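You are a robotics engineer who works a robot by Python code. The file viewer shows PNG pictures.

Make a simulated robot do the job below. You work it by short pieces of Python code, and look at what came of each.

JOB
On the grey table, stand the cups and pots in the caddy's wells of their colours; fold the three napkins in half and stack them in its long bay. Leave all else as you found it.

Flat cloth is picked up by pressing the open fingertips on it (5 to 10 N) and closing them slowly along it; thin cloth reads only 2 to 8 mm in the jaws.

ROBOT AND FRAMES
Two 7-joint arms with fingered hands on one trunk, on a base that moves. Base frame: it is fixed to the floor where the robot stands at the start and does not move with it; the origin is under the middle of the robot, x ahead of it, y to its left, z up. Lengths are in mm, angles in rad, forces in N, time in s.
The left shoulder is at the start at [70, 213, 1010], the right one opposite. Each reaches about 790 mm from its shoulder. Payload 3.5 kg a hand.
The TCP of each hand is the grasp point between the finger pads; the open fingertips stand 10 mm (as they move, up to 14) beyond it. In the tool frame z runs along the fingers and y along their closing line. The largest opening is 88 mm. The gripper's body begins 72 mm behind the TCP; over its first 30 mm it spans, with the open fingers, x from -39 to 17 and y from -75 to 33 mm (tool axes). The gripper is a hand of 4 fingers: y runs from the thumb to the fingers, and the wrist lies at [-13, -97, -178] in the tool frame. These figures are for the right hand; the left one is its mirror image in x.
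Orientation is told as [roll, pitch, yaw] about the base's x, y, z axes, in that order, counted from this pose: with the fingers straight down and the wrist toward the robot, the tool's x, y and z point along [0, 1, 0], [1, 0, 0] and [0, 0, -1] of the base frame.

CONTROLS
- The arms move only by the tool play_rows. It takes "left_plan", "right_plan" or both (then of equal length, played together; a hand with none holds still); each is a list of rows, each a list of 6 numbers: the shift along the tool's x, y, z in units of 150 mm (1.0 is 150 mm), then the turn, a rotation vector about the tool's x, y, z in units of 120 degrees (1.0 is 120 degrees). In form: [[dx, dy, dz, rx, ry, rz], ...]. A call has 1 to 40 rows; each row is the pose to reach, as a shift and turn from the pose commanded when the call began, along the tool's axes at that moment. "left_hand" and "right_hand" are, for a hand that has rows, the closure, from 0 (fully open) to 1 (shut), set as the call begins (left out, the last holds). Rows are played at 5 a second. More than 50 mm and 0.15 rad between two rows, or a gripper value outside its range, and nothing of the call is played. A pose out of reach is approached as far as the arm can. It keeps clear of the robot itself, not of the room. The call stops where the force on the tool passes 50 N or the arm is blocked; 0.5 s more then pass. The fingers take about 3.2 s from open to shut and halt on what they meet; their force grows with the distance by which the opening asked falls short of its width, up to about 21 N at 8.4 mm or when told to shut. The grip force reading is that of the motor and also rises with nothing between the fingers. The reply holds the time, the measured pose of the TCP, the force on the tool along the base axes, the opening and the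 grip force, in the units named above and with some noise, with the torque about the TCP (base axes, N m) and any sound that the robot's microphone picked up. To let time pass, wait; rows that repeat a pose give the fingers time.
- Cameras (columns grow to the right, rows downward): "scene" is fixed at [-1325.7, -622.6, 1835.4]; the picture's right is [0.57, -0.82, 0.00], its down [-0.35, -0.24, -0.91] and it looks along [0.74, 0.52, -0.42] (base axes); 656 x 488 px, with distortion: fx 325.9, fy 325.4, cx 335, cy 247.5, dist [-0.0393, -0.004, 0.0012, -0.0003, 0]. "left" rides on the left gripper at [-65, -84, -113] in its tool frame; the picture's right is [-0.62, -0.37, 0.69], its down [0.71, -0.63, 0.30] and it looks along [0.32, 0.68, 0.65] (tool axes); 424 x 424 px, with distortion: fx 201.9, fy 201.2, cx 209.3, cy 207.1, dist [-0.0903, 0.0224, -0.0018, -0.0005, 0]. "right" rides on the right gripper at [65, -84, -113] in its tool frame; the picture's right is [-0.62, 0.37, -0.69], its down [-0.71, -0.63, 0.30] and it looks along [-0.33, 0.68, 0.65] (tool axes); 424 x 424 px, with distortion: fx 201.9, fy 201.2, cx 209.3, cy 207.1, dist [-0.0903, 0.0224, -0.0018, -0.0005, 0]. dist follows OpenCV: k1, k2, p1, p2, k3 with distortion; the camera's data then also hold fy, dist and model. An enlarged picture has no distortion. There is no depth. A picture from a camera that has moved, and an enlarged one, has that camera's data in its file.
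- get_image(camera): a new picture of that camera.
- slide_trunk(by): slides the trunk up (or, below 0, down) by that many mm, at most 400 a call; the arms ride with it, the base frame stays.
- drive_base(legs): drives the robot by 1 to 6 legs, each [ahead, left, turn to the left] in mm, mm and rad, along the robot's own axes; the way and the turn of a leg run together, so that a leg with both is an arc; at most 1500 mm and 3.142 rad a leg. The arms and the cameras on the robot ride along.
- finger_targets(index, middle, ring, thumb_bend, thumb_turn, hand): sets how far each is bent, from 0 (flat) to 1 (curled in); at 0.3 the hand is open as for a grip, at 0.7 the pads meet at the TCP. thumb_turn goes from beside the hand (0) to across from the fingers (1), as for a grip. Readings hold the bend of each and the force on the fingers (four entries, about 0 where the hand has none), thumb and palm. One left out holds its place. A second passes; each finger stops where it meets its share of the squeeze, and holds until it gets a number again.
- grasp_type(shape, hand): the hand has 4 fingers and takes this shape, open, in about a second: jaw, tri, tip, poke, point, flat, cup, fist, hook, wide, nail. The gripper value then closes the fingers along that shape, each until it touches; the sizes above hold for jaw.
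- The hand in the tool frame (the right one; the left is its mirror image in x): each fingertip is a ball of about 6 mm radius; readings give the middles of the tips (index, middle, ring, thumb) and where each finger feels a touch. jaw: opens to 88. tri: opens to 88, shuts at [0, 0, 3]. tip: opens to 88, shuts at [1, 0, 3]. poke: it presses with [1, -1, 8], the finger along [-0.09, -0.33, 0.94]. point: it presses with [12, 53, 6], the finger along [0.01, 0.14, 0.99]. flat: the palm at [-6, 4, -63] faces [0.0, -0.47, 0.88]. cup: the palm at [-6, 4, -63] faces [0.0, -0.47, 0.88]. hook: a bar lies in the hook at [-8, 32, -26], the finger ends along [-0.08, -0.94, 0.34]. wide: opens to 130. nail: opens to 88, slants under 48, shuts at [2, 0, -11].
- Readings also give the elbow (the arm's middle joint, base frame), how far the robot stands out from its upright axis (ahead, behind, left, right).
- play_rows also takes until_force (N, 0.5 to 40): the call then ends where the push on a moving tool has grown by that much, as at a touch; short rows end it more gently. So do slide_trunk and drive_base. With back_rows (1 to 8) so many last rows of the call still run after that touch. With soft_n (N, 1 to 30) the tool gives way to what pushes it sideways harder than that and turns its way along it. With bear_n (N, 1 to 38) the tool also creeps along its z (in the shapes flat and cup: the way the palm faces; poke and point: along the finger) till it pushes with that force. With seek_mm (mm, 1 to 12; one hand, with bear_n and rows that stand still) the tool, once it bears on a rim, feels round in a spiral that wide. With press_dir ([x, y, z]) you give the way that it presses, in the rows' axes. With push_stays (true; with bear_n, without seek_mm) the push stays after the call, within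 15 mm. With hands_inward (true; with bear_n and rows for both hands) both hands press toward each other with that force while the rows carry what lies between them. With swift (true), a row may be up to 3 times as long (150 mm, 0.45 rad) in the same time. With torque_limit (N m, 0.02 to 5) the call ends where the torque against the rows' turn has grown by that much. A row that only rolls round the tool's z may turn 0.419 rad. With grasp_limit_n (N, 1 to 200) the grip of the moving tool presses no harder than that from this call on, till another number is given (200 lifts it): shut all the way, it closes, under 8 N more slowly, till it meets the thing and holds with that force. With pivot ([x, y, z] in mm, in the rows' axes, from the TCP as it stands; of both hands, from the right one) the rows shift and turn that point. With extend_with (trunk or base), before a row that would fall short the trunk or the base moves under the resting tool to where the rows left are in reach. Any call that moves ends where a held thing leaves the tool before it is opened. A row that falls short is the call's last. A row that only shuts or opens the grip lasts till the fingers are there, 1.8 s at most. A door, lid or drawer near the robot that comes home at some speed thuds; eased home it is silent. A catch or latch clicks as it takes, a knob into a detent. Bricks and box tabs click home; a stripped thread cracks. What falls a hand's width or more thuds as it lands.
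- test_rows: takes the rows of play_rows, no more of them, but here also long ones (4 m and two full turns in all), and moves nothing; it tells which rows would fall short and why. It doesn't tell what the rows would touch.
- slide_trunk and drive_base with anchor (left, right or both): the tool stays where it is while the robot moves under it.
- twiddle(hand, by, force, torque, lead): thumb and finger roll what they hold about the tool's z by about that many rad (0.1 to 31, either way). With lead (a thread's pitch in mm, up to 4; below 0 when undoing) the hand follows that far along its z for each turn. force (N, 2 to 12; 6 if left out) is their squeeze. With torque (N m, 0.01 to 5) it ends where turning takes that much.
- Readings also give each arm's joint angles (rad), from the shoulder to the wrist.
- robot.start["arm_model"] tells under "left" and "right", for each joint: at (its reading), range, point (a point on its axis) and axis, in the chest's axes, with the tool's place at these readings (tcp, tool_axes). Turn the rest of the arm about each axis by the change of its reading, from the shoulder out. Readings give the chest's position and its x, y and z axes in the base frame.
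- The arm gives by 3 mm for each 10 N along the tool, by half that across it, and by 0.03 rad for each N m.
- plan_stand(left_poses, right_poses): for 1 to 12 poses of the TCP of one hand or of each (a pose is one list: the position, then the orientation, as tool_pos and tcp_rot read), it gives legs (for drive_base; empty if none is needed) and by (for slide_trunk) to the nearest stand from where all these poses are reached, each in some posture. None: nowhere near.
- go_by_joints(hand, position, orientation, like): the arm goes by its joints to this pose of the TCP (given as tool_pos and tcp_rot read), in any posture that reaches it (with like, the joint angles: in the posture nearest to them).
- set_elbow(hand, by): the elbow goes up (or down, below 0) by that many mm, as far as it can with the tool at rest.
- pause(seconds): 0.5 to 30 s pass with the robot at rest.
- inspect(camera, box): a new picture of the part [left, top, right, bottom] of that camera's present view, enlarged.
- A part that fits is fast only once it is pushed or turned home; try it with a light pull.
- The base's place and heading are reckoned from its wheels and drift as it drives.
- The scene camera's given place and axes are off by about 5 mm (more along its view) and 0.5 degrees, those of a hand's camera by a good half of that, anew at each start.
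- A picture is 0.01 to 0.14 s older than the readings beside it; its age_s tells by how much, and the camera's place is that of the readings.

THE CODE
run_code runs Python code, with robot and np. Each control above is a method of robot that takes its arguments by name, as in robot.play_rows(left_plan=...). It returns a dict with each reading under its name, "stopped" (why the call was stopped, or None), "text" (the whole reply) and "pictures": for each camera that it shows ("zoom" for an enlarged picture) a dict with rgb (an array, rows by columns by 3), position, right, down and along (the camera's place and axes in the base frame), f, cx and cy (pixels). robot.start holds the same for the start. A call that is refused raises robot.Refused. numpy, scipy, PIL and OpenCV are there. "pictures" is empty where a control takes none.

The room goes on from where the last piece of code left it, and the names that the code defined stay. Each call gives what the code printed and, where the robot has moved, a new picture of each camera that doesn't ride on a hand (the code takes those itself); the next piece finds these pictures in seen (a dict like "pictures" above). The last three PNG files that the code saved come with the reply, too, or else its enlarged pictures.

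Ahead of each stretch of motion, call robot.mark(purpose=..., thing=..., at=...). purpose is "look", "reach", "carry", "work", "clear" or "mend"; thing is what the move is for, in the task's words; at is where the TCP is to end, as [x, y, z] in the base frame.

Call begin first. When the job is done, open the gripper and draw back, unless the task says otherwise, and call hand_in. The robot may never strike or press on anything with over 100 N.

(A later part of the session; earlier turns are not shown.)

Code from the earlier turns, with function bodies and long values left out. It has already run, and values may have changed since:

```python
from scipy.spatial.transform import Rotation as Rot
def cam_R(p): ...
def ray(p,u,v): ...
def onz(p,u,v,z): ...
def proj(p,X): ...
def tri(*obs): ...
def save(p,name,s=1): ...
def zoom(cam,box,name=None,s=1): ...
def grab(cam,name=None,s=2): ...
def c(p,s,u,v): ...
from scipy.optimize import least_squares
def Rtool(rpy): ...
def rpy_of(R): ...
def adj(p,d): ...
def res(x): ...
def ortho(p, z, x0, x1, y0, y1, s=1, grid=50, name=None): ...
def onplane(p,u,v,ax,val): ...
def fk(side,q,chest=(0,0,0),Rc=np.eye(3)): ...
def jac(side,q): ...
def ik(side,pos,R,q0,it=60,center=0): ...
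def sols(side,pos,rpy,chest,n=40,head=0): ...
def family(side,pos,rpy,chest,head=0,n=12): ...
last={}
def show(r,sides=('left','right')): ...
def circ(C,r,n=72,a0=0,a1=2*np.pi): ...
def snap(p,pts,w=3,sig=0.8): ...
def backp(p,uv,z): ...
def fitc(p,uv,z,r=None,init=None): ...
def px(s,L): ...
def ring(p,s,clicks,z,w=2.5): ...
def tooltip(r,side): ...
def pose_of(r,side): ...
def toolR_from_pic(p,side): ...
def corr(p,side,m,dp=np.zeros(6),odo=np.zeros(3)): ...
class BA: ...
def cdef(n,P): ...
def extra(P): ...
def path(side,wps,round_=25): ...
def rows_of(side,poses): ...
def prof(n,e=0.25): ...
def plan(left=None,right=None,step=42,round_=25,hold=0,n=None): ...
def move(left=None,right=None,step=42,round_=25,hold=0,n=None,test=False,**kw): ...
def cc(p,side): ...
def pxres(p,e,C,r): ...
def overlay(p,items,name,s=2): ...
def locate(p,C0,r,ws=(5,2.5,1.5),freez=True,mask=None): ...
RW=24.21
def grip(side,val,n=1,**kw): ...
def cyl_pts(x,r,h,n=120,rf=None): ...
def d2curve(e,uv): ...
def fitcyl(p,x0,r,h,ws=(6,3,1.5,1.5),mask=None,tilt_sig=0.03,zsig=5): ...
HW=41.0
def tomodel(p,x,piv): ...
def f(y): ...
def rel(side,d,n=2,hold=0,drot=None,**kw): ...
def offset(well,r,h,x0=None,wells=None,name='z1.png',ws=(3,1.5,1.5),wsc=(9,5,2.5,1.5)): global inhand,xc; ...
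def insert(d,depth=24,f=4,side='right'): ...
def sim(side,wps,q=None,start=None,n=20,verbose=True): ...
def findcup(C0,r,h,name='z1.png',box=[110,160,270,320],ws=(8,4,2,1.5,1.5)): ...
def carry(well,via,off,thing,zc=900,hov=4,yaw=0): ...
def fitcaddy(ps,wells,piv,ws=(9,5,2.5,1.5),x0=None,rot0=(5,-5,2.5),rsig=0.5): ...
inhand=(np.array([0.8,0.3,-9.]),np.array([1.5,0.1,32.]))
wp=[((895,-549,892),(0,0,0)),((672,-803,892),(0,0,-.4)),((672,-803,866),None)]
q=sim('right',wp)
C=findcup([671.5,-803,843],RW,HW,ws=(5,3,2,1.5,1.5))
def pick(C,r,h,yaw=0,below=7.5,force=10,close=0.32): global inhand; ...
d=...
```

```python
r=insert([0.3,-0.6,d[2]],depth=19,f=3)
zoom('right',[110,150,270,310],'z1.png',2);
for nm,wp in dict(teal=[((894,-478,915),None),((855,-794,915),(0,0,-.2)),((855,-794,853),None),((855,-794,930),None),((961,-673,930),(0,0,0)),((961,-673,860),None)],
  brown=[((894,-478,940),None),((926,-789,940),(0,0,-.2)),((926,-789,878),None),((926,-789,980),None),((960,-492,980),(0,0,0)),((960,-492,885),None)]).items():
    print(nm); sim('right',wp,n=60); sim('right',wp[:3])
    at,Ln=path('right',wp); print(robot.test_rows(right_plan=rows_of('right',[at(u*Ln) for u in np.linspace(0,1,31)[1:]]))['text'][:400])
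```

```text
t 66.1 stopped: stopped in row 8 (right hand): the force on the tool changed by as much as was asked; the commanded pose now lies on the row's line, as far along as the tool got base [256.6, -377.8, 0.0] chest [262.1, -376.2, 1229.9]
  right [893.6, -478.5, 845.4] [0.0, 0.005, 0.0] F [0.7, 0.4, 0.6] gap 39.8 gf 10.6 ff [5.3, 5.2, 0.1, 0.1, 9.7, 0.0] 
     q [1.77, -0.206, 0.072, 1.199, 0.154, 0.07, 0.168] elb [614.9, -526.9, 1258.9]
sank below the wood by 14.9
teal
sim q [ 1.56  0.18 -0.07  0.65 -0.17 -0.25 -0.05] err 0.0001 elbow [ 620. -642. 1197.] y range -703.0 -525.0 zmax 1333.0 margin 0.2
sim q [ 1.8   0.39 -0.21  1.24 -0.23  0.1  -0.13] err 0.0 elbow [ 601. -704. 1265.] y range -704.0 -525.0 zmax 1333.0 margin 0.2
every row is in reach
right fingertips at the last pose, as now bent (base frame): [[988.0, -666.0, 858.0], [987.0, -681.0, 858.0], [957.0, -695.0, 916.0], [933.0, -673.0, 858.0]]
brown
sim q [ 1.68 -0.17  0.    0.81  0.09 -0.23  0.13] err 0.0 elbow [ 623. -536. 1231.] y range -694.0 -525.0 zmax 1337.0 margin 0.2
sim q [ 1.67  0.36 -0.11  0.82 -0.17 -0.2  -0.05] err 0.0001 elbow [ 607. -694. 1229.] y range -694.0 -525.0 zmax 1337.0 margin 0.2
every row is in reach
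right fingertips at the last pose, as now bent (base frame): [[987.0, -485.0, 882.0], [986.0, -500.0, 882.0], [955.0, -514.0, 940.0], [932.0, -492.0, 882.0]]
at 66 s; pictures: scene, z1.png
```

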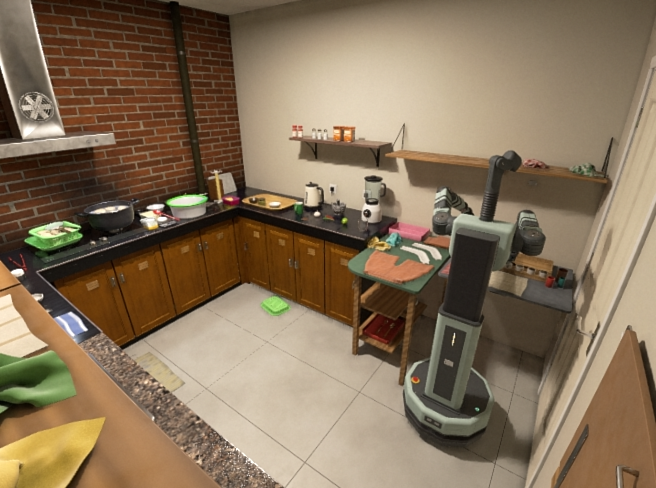

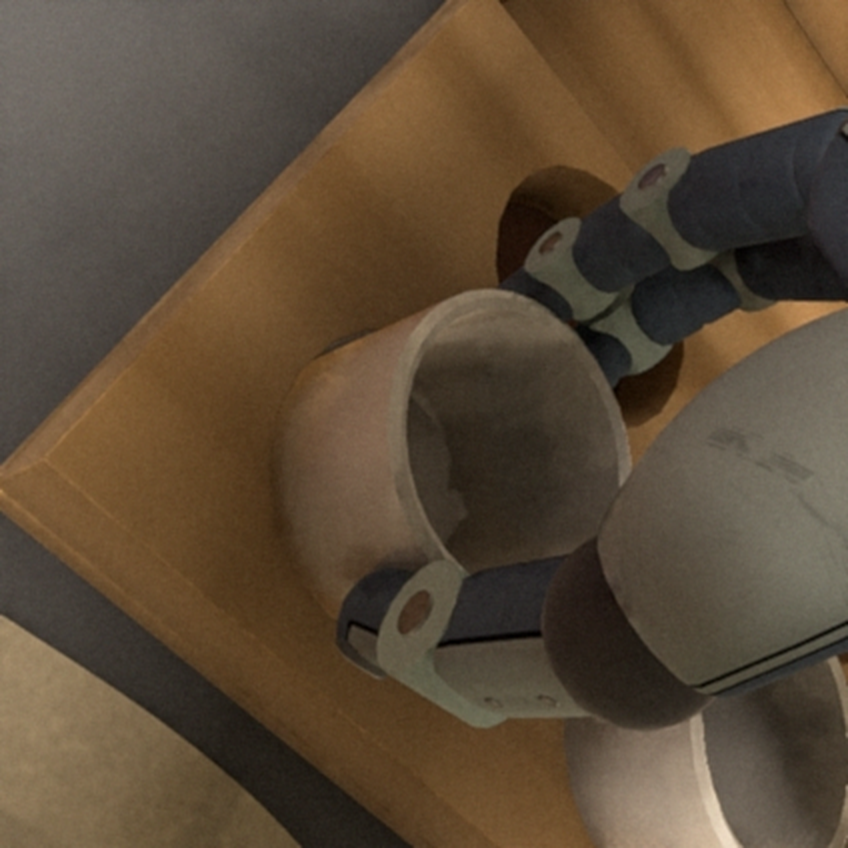

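```python
robot.mark(purpose='clear',thing='white cup in its well',at=[894,-478,895])
grip('right',0.34,1)
robot.mark(purpose='reach',thing='red pot',at=[825,-735,852])
wp=[((894,-478,895),(0,0,0)),((825,-734,905),(0,0,0)),((825,-734,882),None)]
move(right=wp,step=44,hold=1)
Pz=cc(zoom('right',[110,160,270,320],'z1.png',2),'right')
t_,b_,_=cyl_pts(np.array([824.5,-733.5,859.5,0,0]),21.05,57)
overlay(Pz,[(t_,(0,255,0)),(b_,(255,255,0))],'z1.png');
```

```text
t 67.5 stopped: None base [256.6, -377.8, 0.0] chest [262.0, -376.1, 1230.0]
  right [893.3, -478.2, 845.3] [0.0, 0.005, 0.0] F [-0.1, 0.1, 0.1] gap 60.7 gf 0.1 ff [0.1, 0.1, 0.1, 0.1, 0.1, 0.0] 
     q [1.768, -0.208, 0.072, 1.201, 0.154, 0.07, 0.168] elb [614.9, -526.9, 1258.9]
     tips [[7.4, 35.3, 4.1], [-8.5, 35.1, 3.3], [-21.1, -5.8, -47.3], [0.0, -36.3, 3.2]]
t 70.8 stopped: None base [256.6, -377.8, 0.0] chest [261.5, -377.4, 1229.8]
  right [824.6, -734.2, 882.7] [0.002, -0.002, 0.0] F [0.6, 0.1, -0.2] gap 61.0 gf 0.0 ff [0.0, 0.0, 0.1, 0.1, 0.0, 0.1] 
     q [1.988, 0.309, -0.265, 1.555, -0.335, 0.208, -0.311] elb [593.0, -686.0, 1316.9]
at 71 s; pictures: scene, z1.png
```

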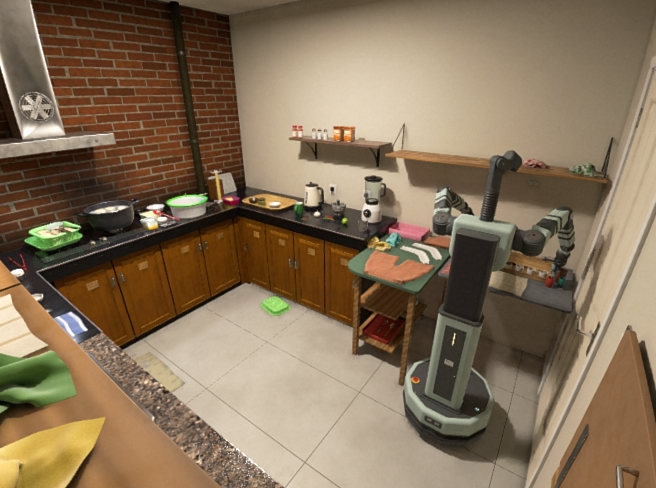

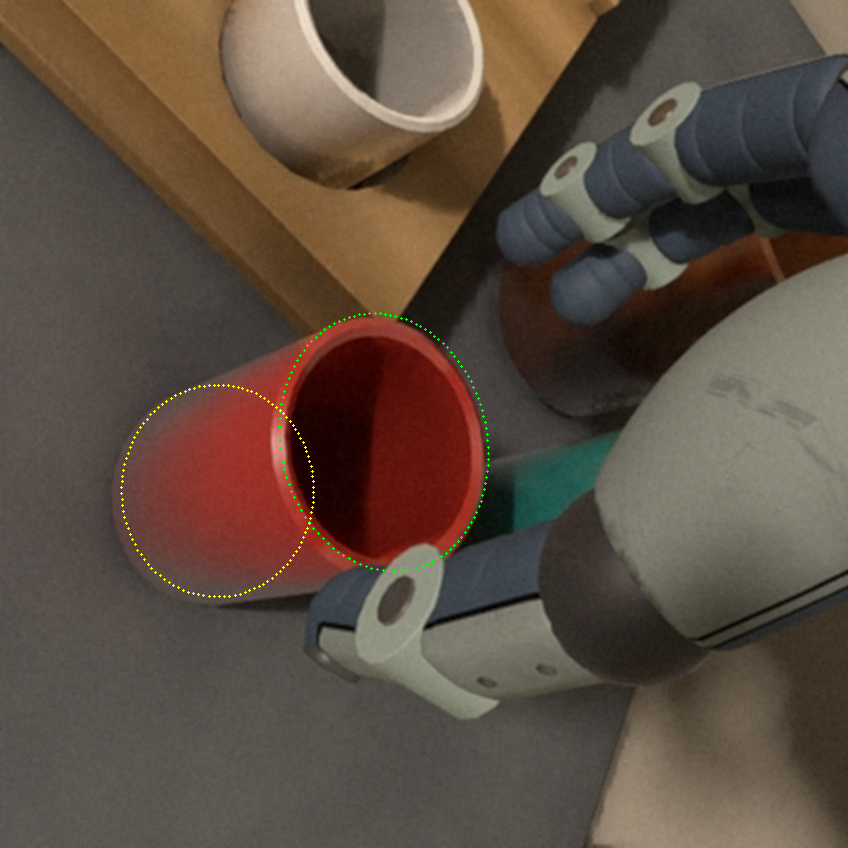

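```python
def sizecup(p,C0,r0,h0,top,bot,zf=802.6,rsig=.15):
    et,eb=px(2,top),px(2,bot); y=np.r_[C0[0],C0[1],zf,r0,h0]
    for k in range(3):
        def f(y):
            t,b,_=cyl_pts(np.r_[y[0],y[1],y[2]+y[4],0,0],y[3],y[4]); return np.r_[d2curve(et,proj(p,t)),d2curve(eb,proj(p,b)),(y[2]-zf)/.5,(y[3]-r0)/rsig]
        y=least_squares(f,y,loss='cauchy',f_scale=1 if k==0 else .4).x
        x,foot,et,eb=fitcyl(p,np.r_[y[0],y[1],y[2]+y[4],0,0],y[3],y[4],(1.5,),tilt_sig=1e-4,zsig=.01)
        print(y,len(et),len(eb))
    overlay(p,[(et,(0,255,0)),(eb,(255,255,0))],'z1.png')
    return np.r_[y[:2],y[2]+y[4]],y[3],y[4]
C,rr,hr=sizecup(Pz,[823,-733],21.05,57,[(375,317),(485,455),(271,440),(310,338),(450,360),(300,535),(460,535)],[(113,490),(125,545),(160,587),(210,603),(130,425),(165,393)])
```

```text
[ 822.86 -732.78  802.66   21.11   57.13] 66 45
[ 822.49 -732.77  802.6    21.05   57.37] 75 47
[ 822.47 -732.78  802.59   21.04   57.39] 75 46
at 71 s; pictures: z1.png
```

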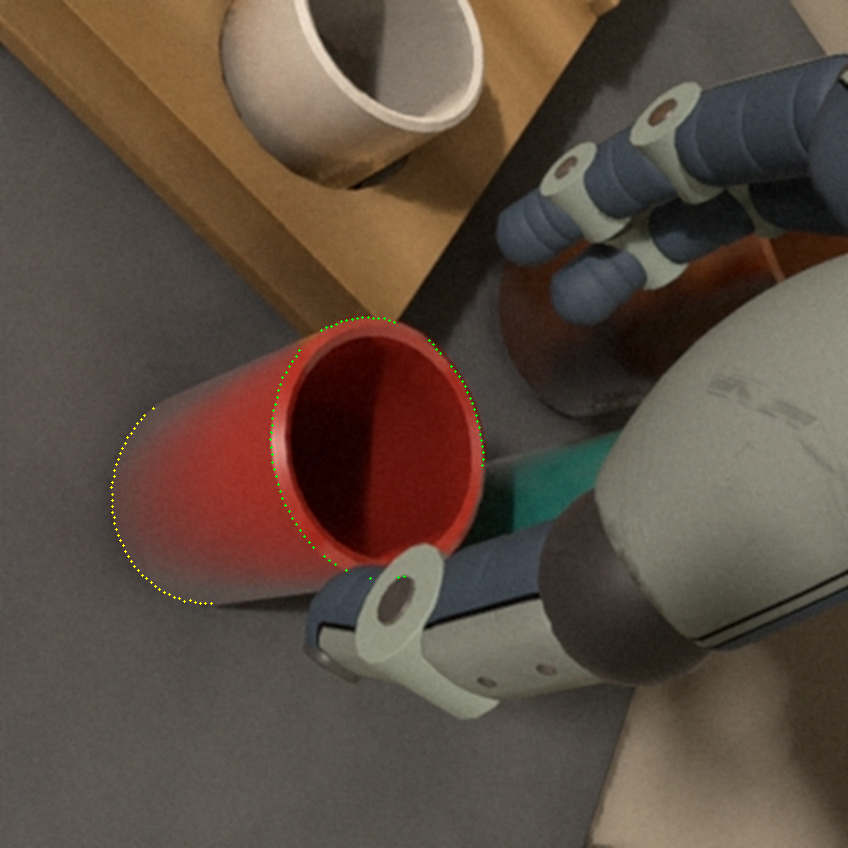

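```python
if pick(C,rr,hr,yaw=0,close=0.40):
    carry('b2',[],np.array([-0.5,4.0,1.0]),'red pot to the red well',zc=926)
    d=offset('b2',rr,hr,x0=[-0.5,4.0,1.0,5,-5,2.5],wells=['b1','b2','b3'],wsc=(5,3,2,1.5))
```

```text
t 71.9 stopped: None base [256.6, -377.8, 0.0] chest [261.6, -377.4, 1229.8]
  right [823.5, -733.1, 852.6] [0.002, -0.002, 0.0] F [-0.1, -0.2, 0.3] gap 50.9 gf 0.1 ff [0.0, 0.1, 0.0, 0.0, 0.0, 0.0] 
     q [1.894, 0.319, -0.237, 1.497, -0.337, 0.243, -0.309] elb [600.0, -688.1, 1292.0]
t 73.6 stopped: None base [256.6, -377.8, 0.0] chest [261.6, -377.4, 1229.8]
  right [823.4, -733.1, 852.7] [0.002, -0.002, 0.0] F [-0.2, 0.0, 0.1] gap 35.5 gf 6.9 ff [2.6, 4.2, 0.0, 0.0, 6.8, 0.1] 
     q [1.894, 0.318, -0.237, 1.497, -0.337, 0.243, -0.309] elb [600.0, -688.1, 1292.0]
     tips [[6.3, 22.3, 3.0], [-8.1, 22.5, 3.1], [-20.5, -6.1, -50.2], [1.5, -26.9, 2.6]]
in hand (array([ 0.5 , -0.76, -8.6 ]), array([ 1.46, -1.04, 48.78])) tilt [18.84  2.9 ] 81 50
at 74 s; pictures: scene, z2.png
```

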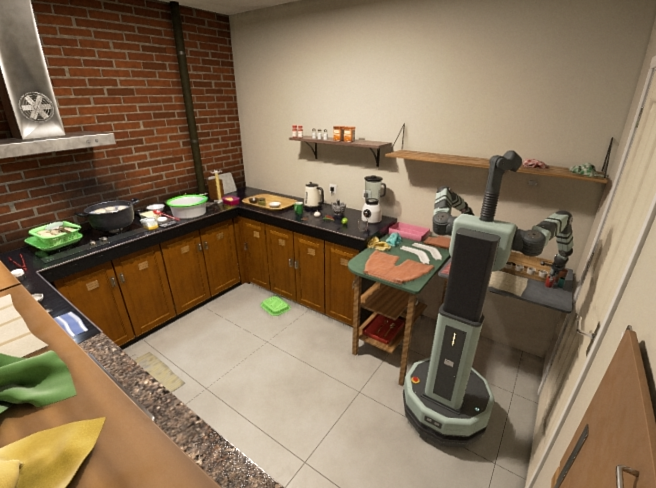

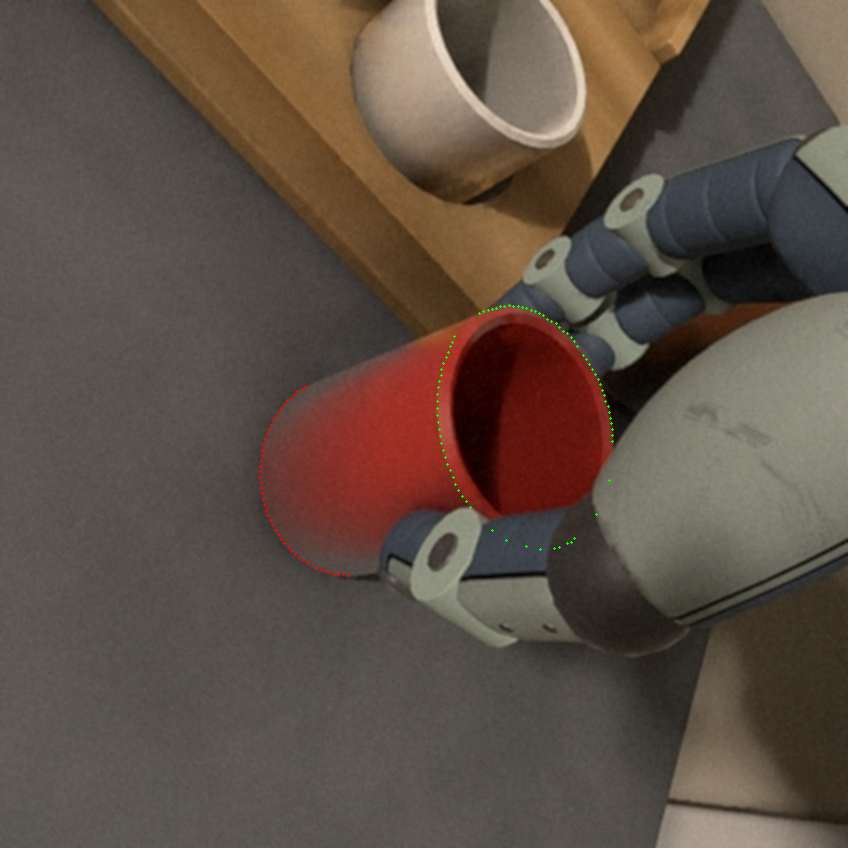

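```python
carry('b2',[],np.array([-0.5,4.0,1.0]),'red pot to the red well',zc=926)
d=offset('b2',rr,hr,x0=[-0.5,4.0,1.0,5,-5,2.5],wells=['b1','b2','b3'],wsc=(5,3,2,1.5))
pl=cc(zoom('left',[220,60,290,130],'z2.png',2),'left')
```

```text
t 76.9 stopped: None base [256.6, -377.8, 0.0] chest [262.3, -376.4, 1230.0]
  right [962.0, -584.1, 878.4] [-0.005, 0.0, 0.002] F [0.4, -0.1, -0.1] gap 34.3 gf 9.7 ff [3.9, 5.9, 0.0, 0.0, 9.6, 0.1] 
     q [1.686, 0.0, -0.042, 0.853, -0.031, -0.183, 0.024] elb [623.0, -590.0, 1235.0]
caddy [-1.22  3.91  1.63  6.6  -5.64  0.87] [('b1', 29), ('b2', 46), ('b3', 77), ('b1', 90), ('b2', 56), ('b3', 77)] 
cup tilt [21.47  2.14] n 71 46 foot in tool [ 2.25 -1.02 48.32] 
well-foot [-1.62 -0.28 -2.49]
at 77 s; pictures: scene, z1.png, z2.png
```

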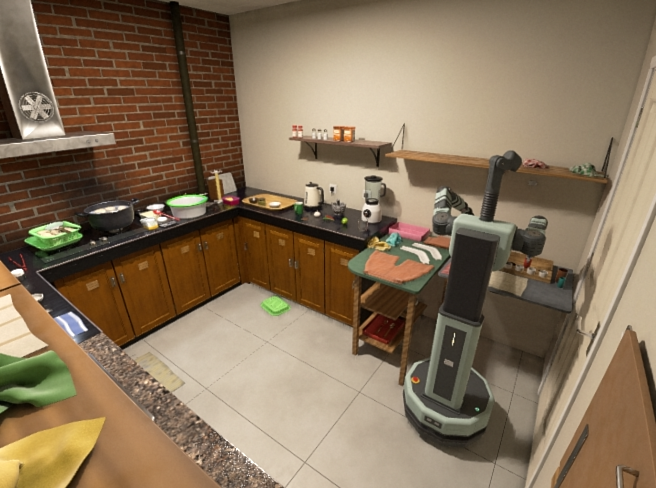

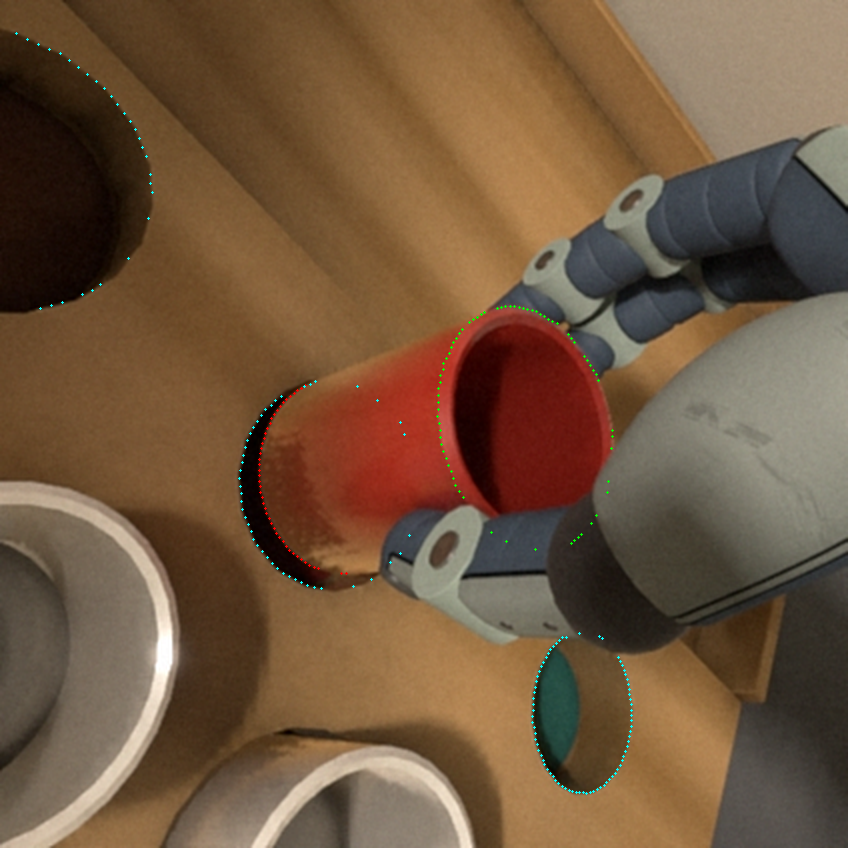

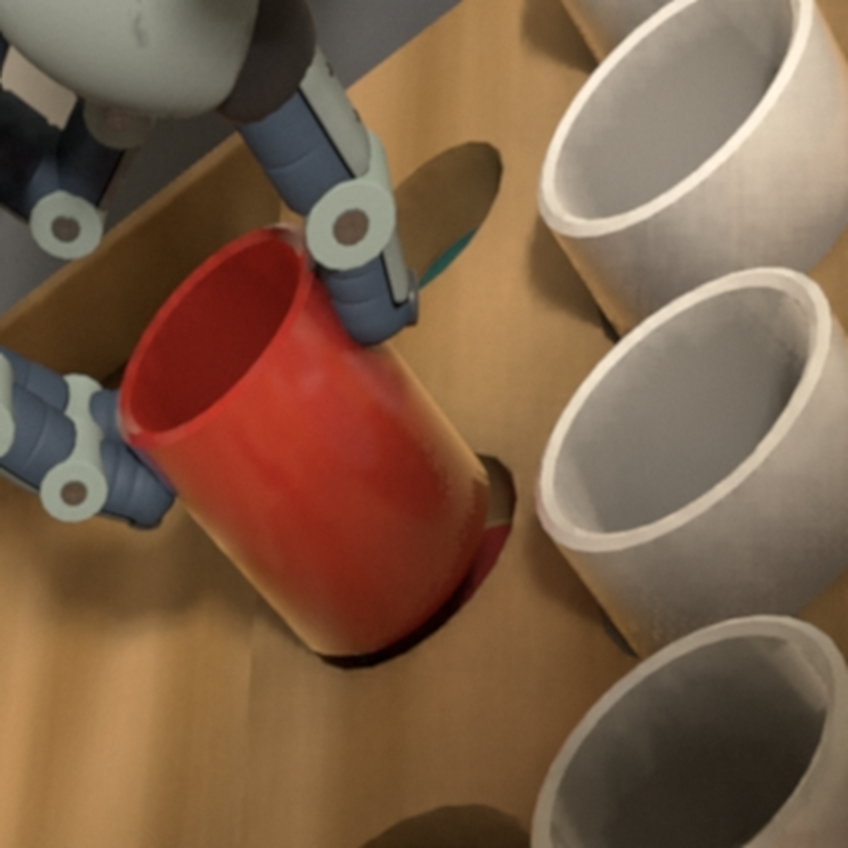

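```python
r=insert([-1.6,-0.3,d[2]],depth=19,f=3)
zoom('right',[90,140,280,330],'z1.png',2);
```

```text
t 79.3 stopped: stopped in row 8 (right hand): the force on the tool changed by as much as was asked; the commanded pose now lies on the row's line, as far along as the tool got base [256.6, -377.8, 0.0] chest [262.0, -376.4, 1230.0]
  right [960.3, -584.1, 860.6] [-0.005, 0.0, 0.002] F [0.4, -0.1, 0.9] gap 34.8 gf 9.8 ff [3.9, 6.1, 0.0, 0.0, 9.6, 0.0] 
     q [1.632, 0.0, -0.04, 0.806, -0.03, -0.175, 0.024] elb [622.9, -591.0, 1219.0]
sank below the wood by 15.3
at 79 s; pictures: scene, z1.png
```

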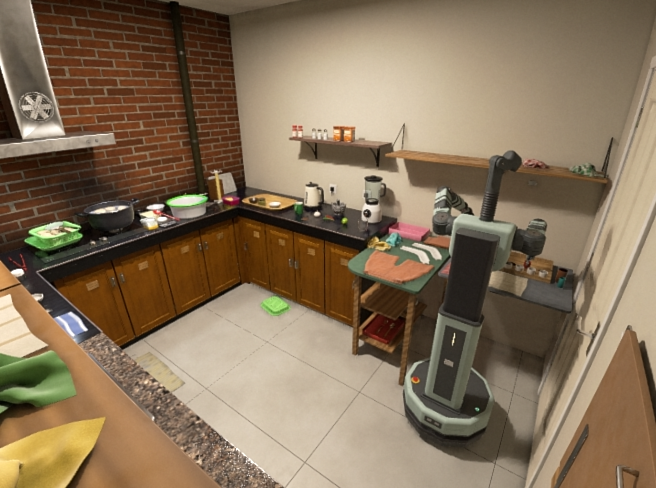

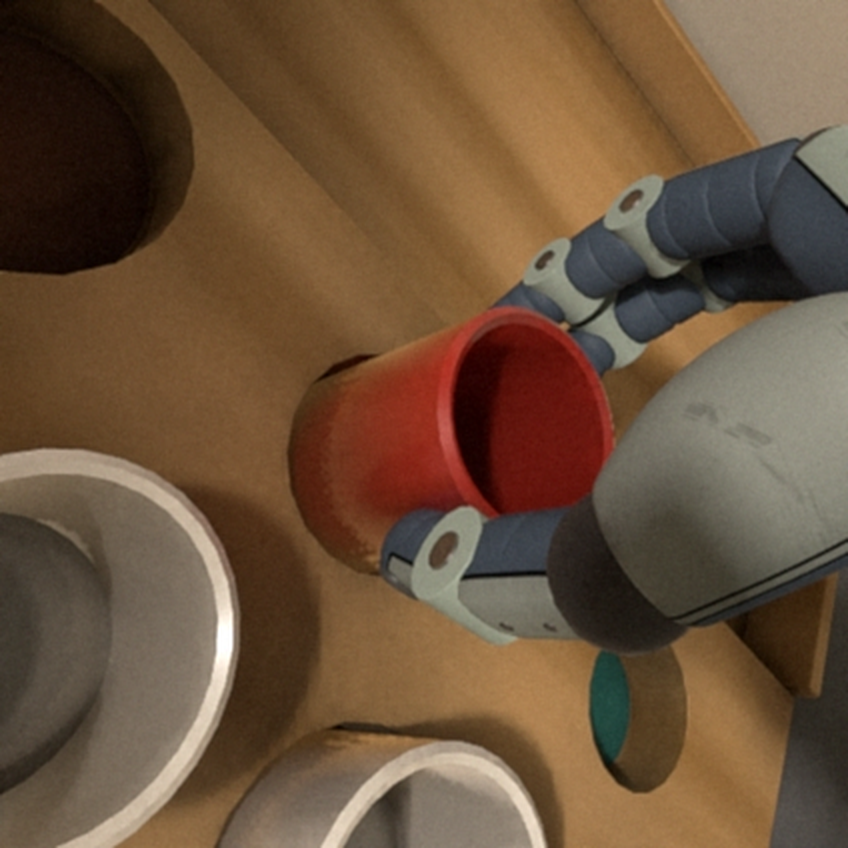

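```python
robot.mark(purpose='clear',thing='red pot in its well',at=[960,-584,910])
grip('right',0.40,1)
robot.mark(purpose='reach',thing='brown pot',at=[925,-787,878])
wp=[((960,-584,910),(0,0,0)),((925,-787,930),(0,0,-.2)),((925,-787,909),None)]
move(right=wp,step=44,hold=1,right_hand=0.22)
Pz=cc(zoom('right',[100,160,270,330],'z1.png',2),'right')
t_,b_,_=cyl_pts(np.array([924,-786.5,886.3,0,0]),27.05,83.7)
overlay(Pz,[(t_[::2],(0,255,0)),(b_[::2],(255,255,0))],'z1.png');
```

```text
t 80.9 stopped: None base [256.6, -377.8, 0.0] chest [262.3, -376.5, 1230.0]
  right [960.2, -584.1, 860.1] [-0.005, 0.002, 0.002] F [0.1, 0.1, 0.1] gap 52.6 gf 0.0 ff [0.1, 0.1, 0.0, 0.0, 0.0, 0.0] 
     q [1.63, 0.0, -0.04, 0.806, -0.03, -0.175, 0.024] elb [622.9, -591.0, 1219.0]
     tips [[7.4, 31.7, 3.3], [-6.7, 31.6, 3.2], [-20.4, -5.8, -47.1], [-0.4, -33.1, 1.8]]
t 83.5 stopped: None base [256.6, -377.8, 0.0] chest [262.3, -377.4, 1230.0]
  right [924.4, -786.5, 908.7] [-0.002, 0.0, -0.203] F [0.3, -0.1, 0.1] gap 67.7 gf 0.0 ff [0.0, 0.0, 0.0, 0.0, 0.1, 0.1] 
     q [1.803, 0.342, -0.155, 0.96, -0.159, -0.18, -0.059] elb [602.9, -693.3, 1266.0]
at 84 s; pictures: scene, z1.png
```

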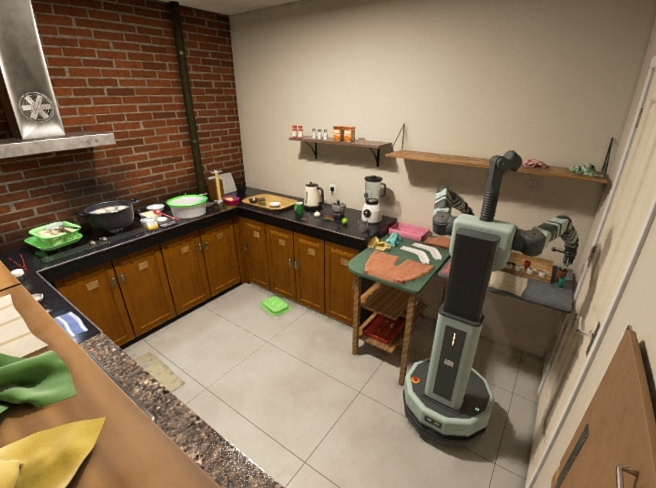

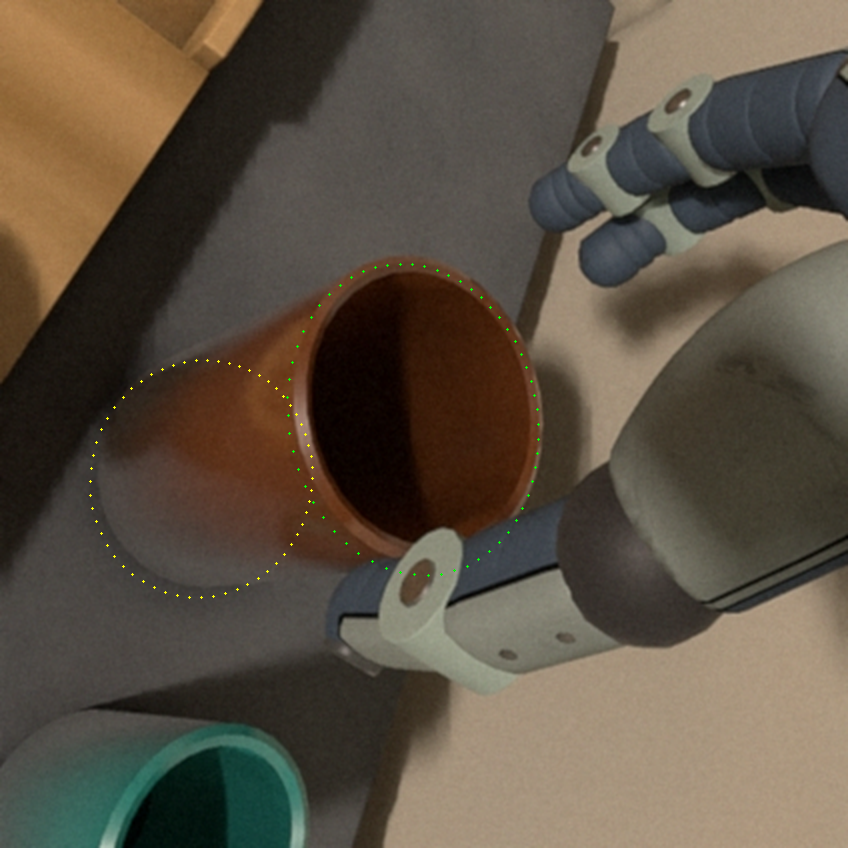

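```python
def zavg(cam,box,n=4):
    ps=[zoom(cam,box) for i in range(n)]; p=dict(ps[0]); p['rgb']=np.mean([q['rgb'] for q in ps],0).round().astype(np.uint8)
    for k in ('position','right','down','along'): p[k]=np.mean([q[k] for q in ps],0)
    return p
Pz=cc(zavg('right',[100,160,270,330],5),'right')
Pe=dict(Pz,rgb=np.clip((Pz['rgb'].astype(float)-35)*3.5,0,255).astype(np.uint8)); save(Pe,'z2.png',2)
C,rb,hb=sizecup(Pz,[926,-785],27.05,83.7,[(408,256),(543,410),(294,400),(325,295),(500,300),(320,500),(530,490)],[(98,470),(110,525),(150,572),(205,587),(115,405),(160,362)])
```

```text
[ 926.49 -786.8   802.7    27.14   83.61] 45 39
[ 926.7  -786.92  802.63   27.17   83.44] 45 36
[ 926.69 -786.9   802.64   27.15   83.48] 45 36
at 84 s; pictures: z2.png, z1.png
```

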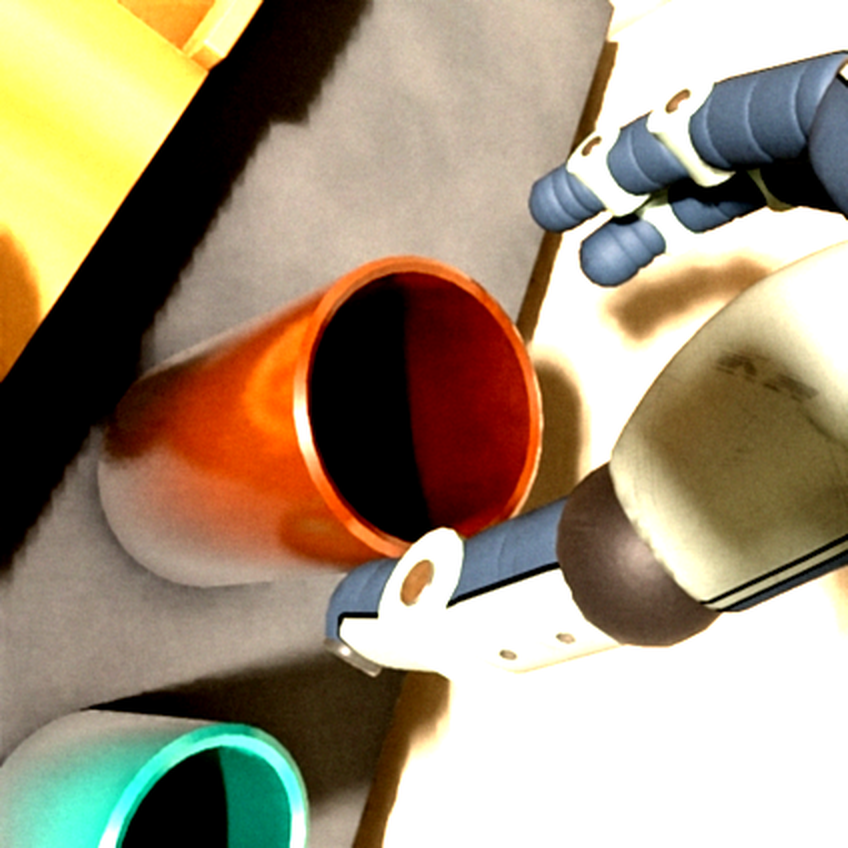

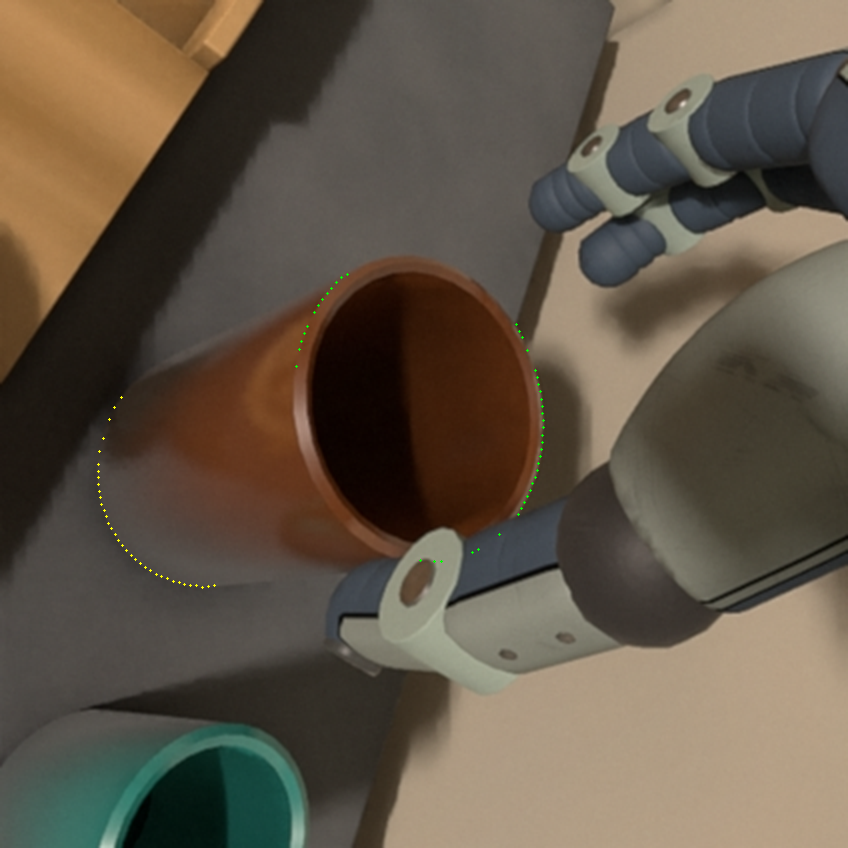

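```python
ok=pick(C,rb,hb,yaw=-.2,below=8,force=12,close=0.24); print(ok)
if last['right_gripper_force']>6 and abs(last['right_finger_gap']-46)<5:
    carry('b1',[],np.array([-1.3,4.2,1.6]),'brown pot to the brown well',zc=968)
    d=offset('b1',rb,hb,x0=[-1.3,4.2,1.6,5,-5,2.5],wells=['b1'],wsc=(4,3,2,1.5))
    pl=cc(zoom('left',[220,85,290,155],'z3.png',2),'left')
```

```text
t 84.6 stopped: None base [256.6, -377.8, 0.0] chest [262.2, -377.4, 1230.0]
  right [927.5, -787.9, 879.1] [-0.002, 0.0, -0.203] F [0.0, 0.0, 0.0] gap 66.7 gf 0.1 ff [0.0, 0.1, 0.1, 0.0, 0.0, 0.0] 
     q [1.689, 0.349, -0.126, 0.845, -0.164, -0.185, -0.045] elb [605.0, -694.1, 1233.8]
t 86.5 stopped: None base [256.6, -377.8, 0.0] chest [262.2, -377.4, 1230.0]
  right [927.1, -787.7, 878.4] [-0.002, 0.0, -0.203] F [0.0, 0.1, 0.1] gap 45.4 gf 11.4 ff [6.4, 5.5, 0.1, 0.1, 12.3, 0.1] 
     q [1.689, 0.349, -0.126, 0.846, -0.164, -0.183, -0.045] elb [605.0, -694.1, 1233.8]
     tips [[7.4, 26.6, 2.7], [-6.1, 26.9, 2.8], [-21.4, -5.6, -51.0], [0.4, -33.6, 2.6]]
in hand (array([ 0.76, -0.85, -7.6 ]), array([ 0.85, -0.88, 75.87])) tilt [-0.83  0.48] 59 41
True
t 90.3 stopped: None base [256.6, -377.8, 0.0] chest [262.6, -376.4, 1230.1]
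  right [958.3, -492.3, 907.8] [0.001, -0.002, 0.0] F [0.2, 0.2, -1.3] gap 45.4 gf 11.9 ff [6.3, 5.5, 0.1, 0.0, 12.0, 0.0] 
     q [1.77, -0.171, 0.019, 0.913, 0.093, -0.209, 0.129] elb [617.9, -537.8, 1259.0]
caddy [-1.51  4.72  1.61  5.05 -4.97  2.51] [('b1', 44), ('b1', 52)] 
cup tilt [-3.27  1.85] n 68 46 foot in tool [ 0.53 -1.28 76.16] 
well-foot [ 1.28  0.49 -4.13]
at 90 s; pictures: scene, z2.png, z1.png, z3.png
```

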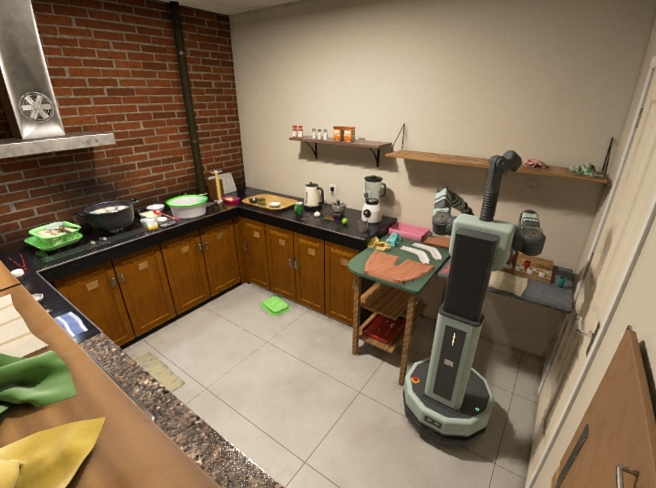

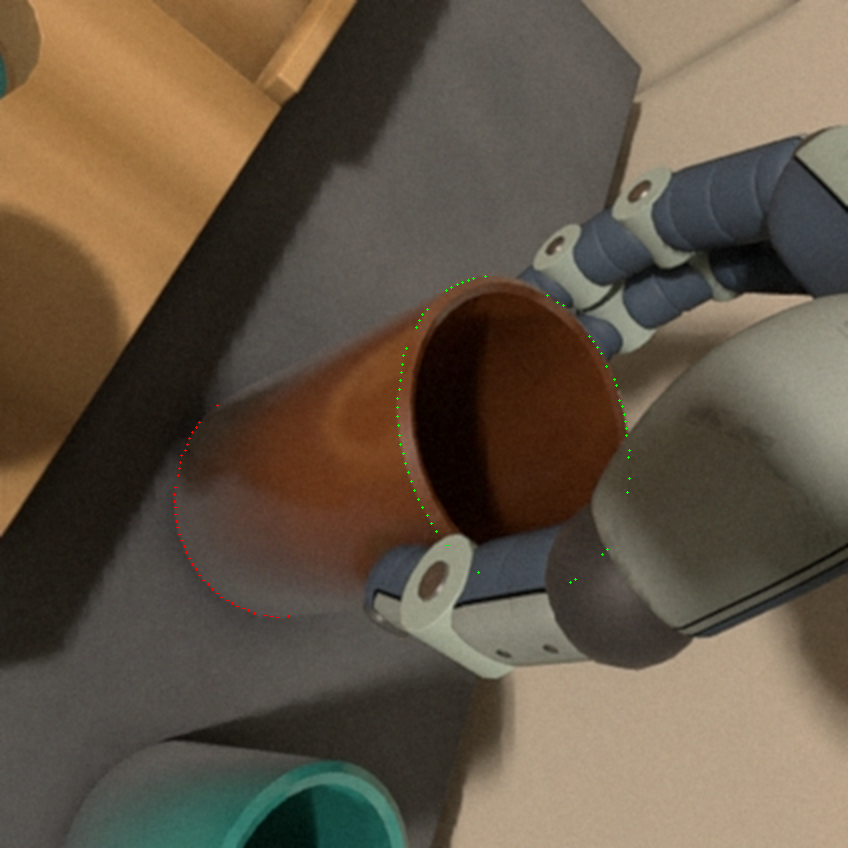

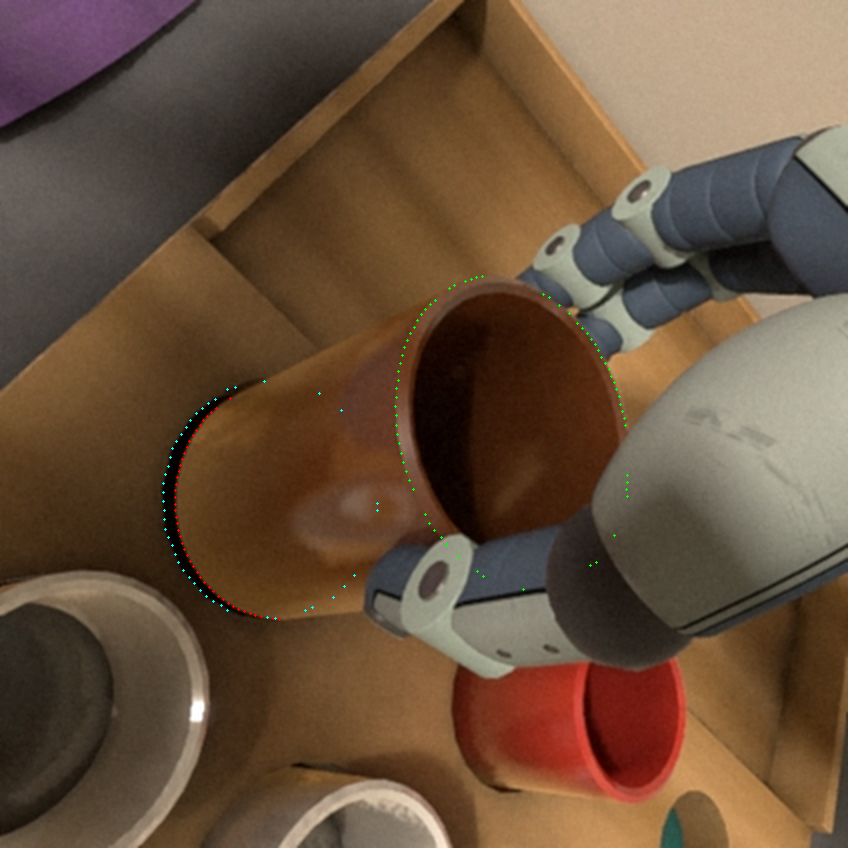

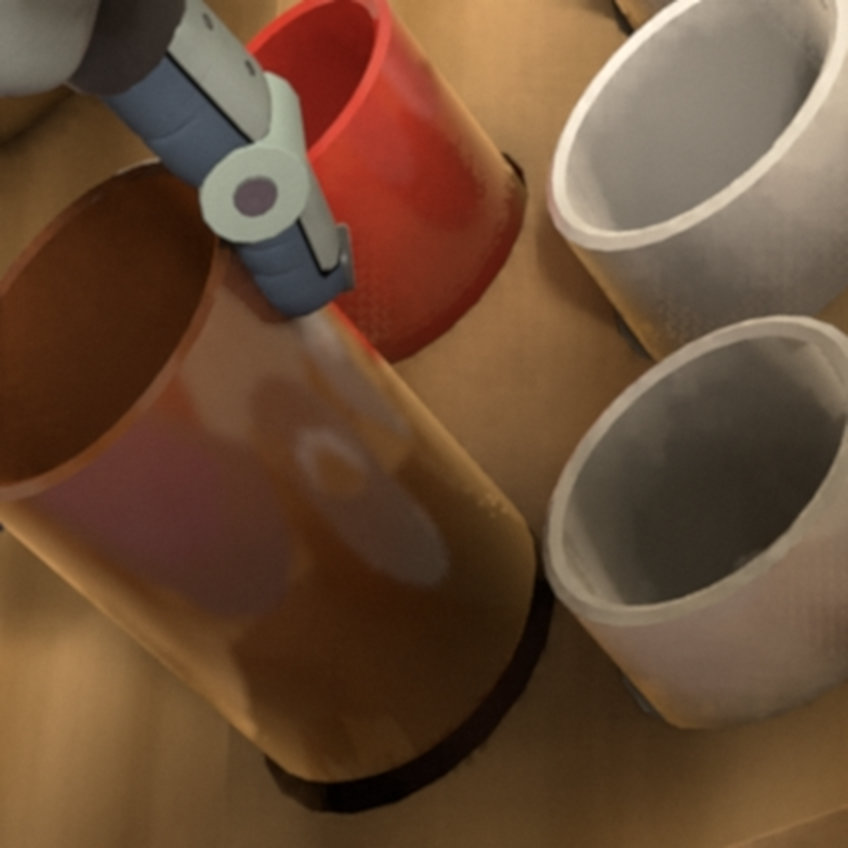

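```python
Bay1=cc(zoom('right',[60,60,330,330]),'right')
r=insert([1.1,0.5,d[2]],depth=19,f=3)
zoom('right',[90,140,280,330],'z1.png',2);
```

```text
t 92.4 stopped: None base [256.6, -377.8, 0.0] chest [262.6, -376.4, 1230.1]
  right [959.4, -492.7, 887.2] [0.001, -0.002, 0.0] F [0.3, 0.4, -1.0] gap 45.4 gf 12.3 ff [6.3, 5.5, 0.1, 0.1, 12.1, 0.0] 
     q [1.7, -0.171, 0.01, 0.845, 0.096, -0.208, 0.126] elb [618.9, -538.8, 1239.0]
sank below the wood by 16.5
at 92 s; pictures: scene, z1.png
```

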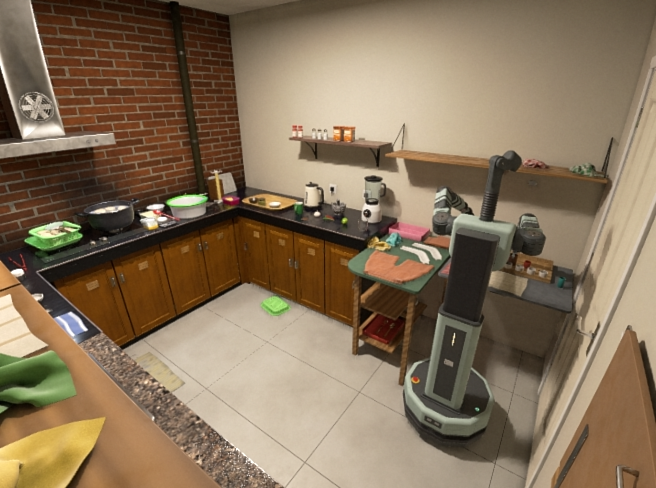

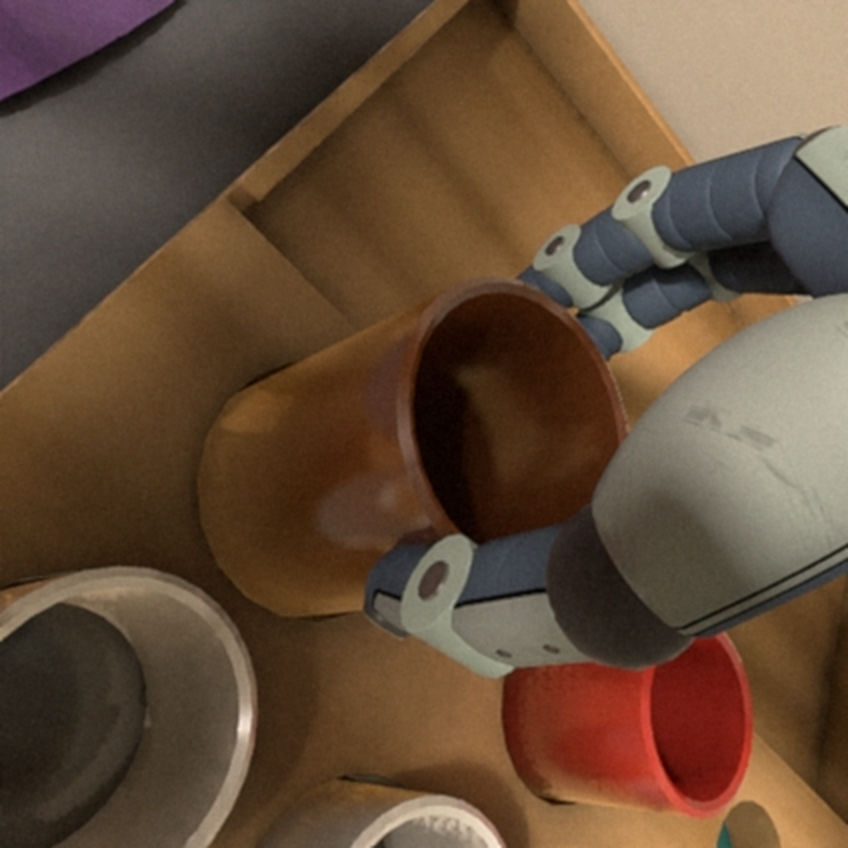

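```python
robot.mark(purpose='clear',thing='brown pot in its well',at=[959,-493,935])
grip('right',0.25,1)
robot.mark(purpose='reach',thing='teal pot',at=[854,-792,854])
wp=[((959,-493,937),(0,0,0)),((854,-792,920),(0,0,-.25)),((854,-792,884),None)]
move(right=wp,step=44,hold=1)
Pz=cc(zavg('right',[110,170,260,320],3),'right')
t_,b_,_=cyl_pts(np.array([854,-792.5,861.5,0,0]),17.1,59)
overlay(Pz,[(t_[::3],(255,0,0)),(b_[::3],(255,255,0))],'z1.png');
```

```text
t 93.9 stopped: None base [256.6, -377.8, 0.0] chest [262.3, -376.3, 1230.1]
  right [959.2, -492.4, 887.7] [0.001, -0.002, 0.0] F [0.2, 0.1, 0.1] gap 65.5 gf 0.1 ff [0.1, 0.0, 0.0, 0.0, 0.0, 0.0] 
     q [1.7, -0.171, 0.012, 0.845, 0.096, -0.209, 0.126] elb [618.9, -538.8, 1239.0]
     tips [[7.7, 39.5, 3.3], [-7.4, 38.3, 2.9], [-21.0, -6.0, -47.0], [0.7, -40.1, 2.6]]
t 97.5 stopped: None base [256.6, -377.8, 0.0] chest [261.7, -377.5, 1230.0]
  right [855.9, -792.2, 883.5] [0.002, 0.003, -0.243] F [0.0, -0.4, 0.3] gap 65.3 gf 0.1 ff [0.1, 0.1, 0.0, 0.1, 0.0, 0.1] 
     q [1.918, 0.365, -0.225, 1.337, -0.18, 0.087, -0.098] elb [593.9, -700.9, 1296.9]
at 98 s; pictures: scene, z1.png
```

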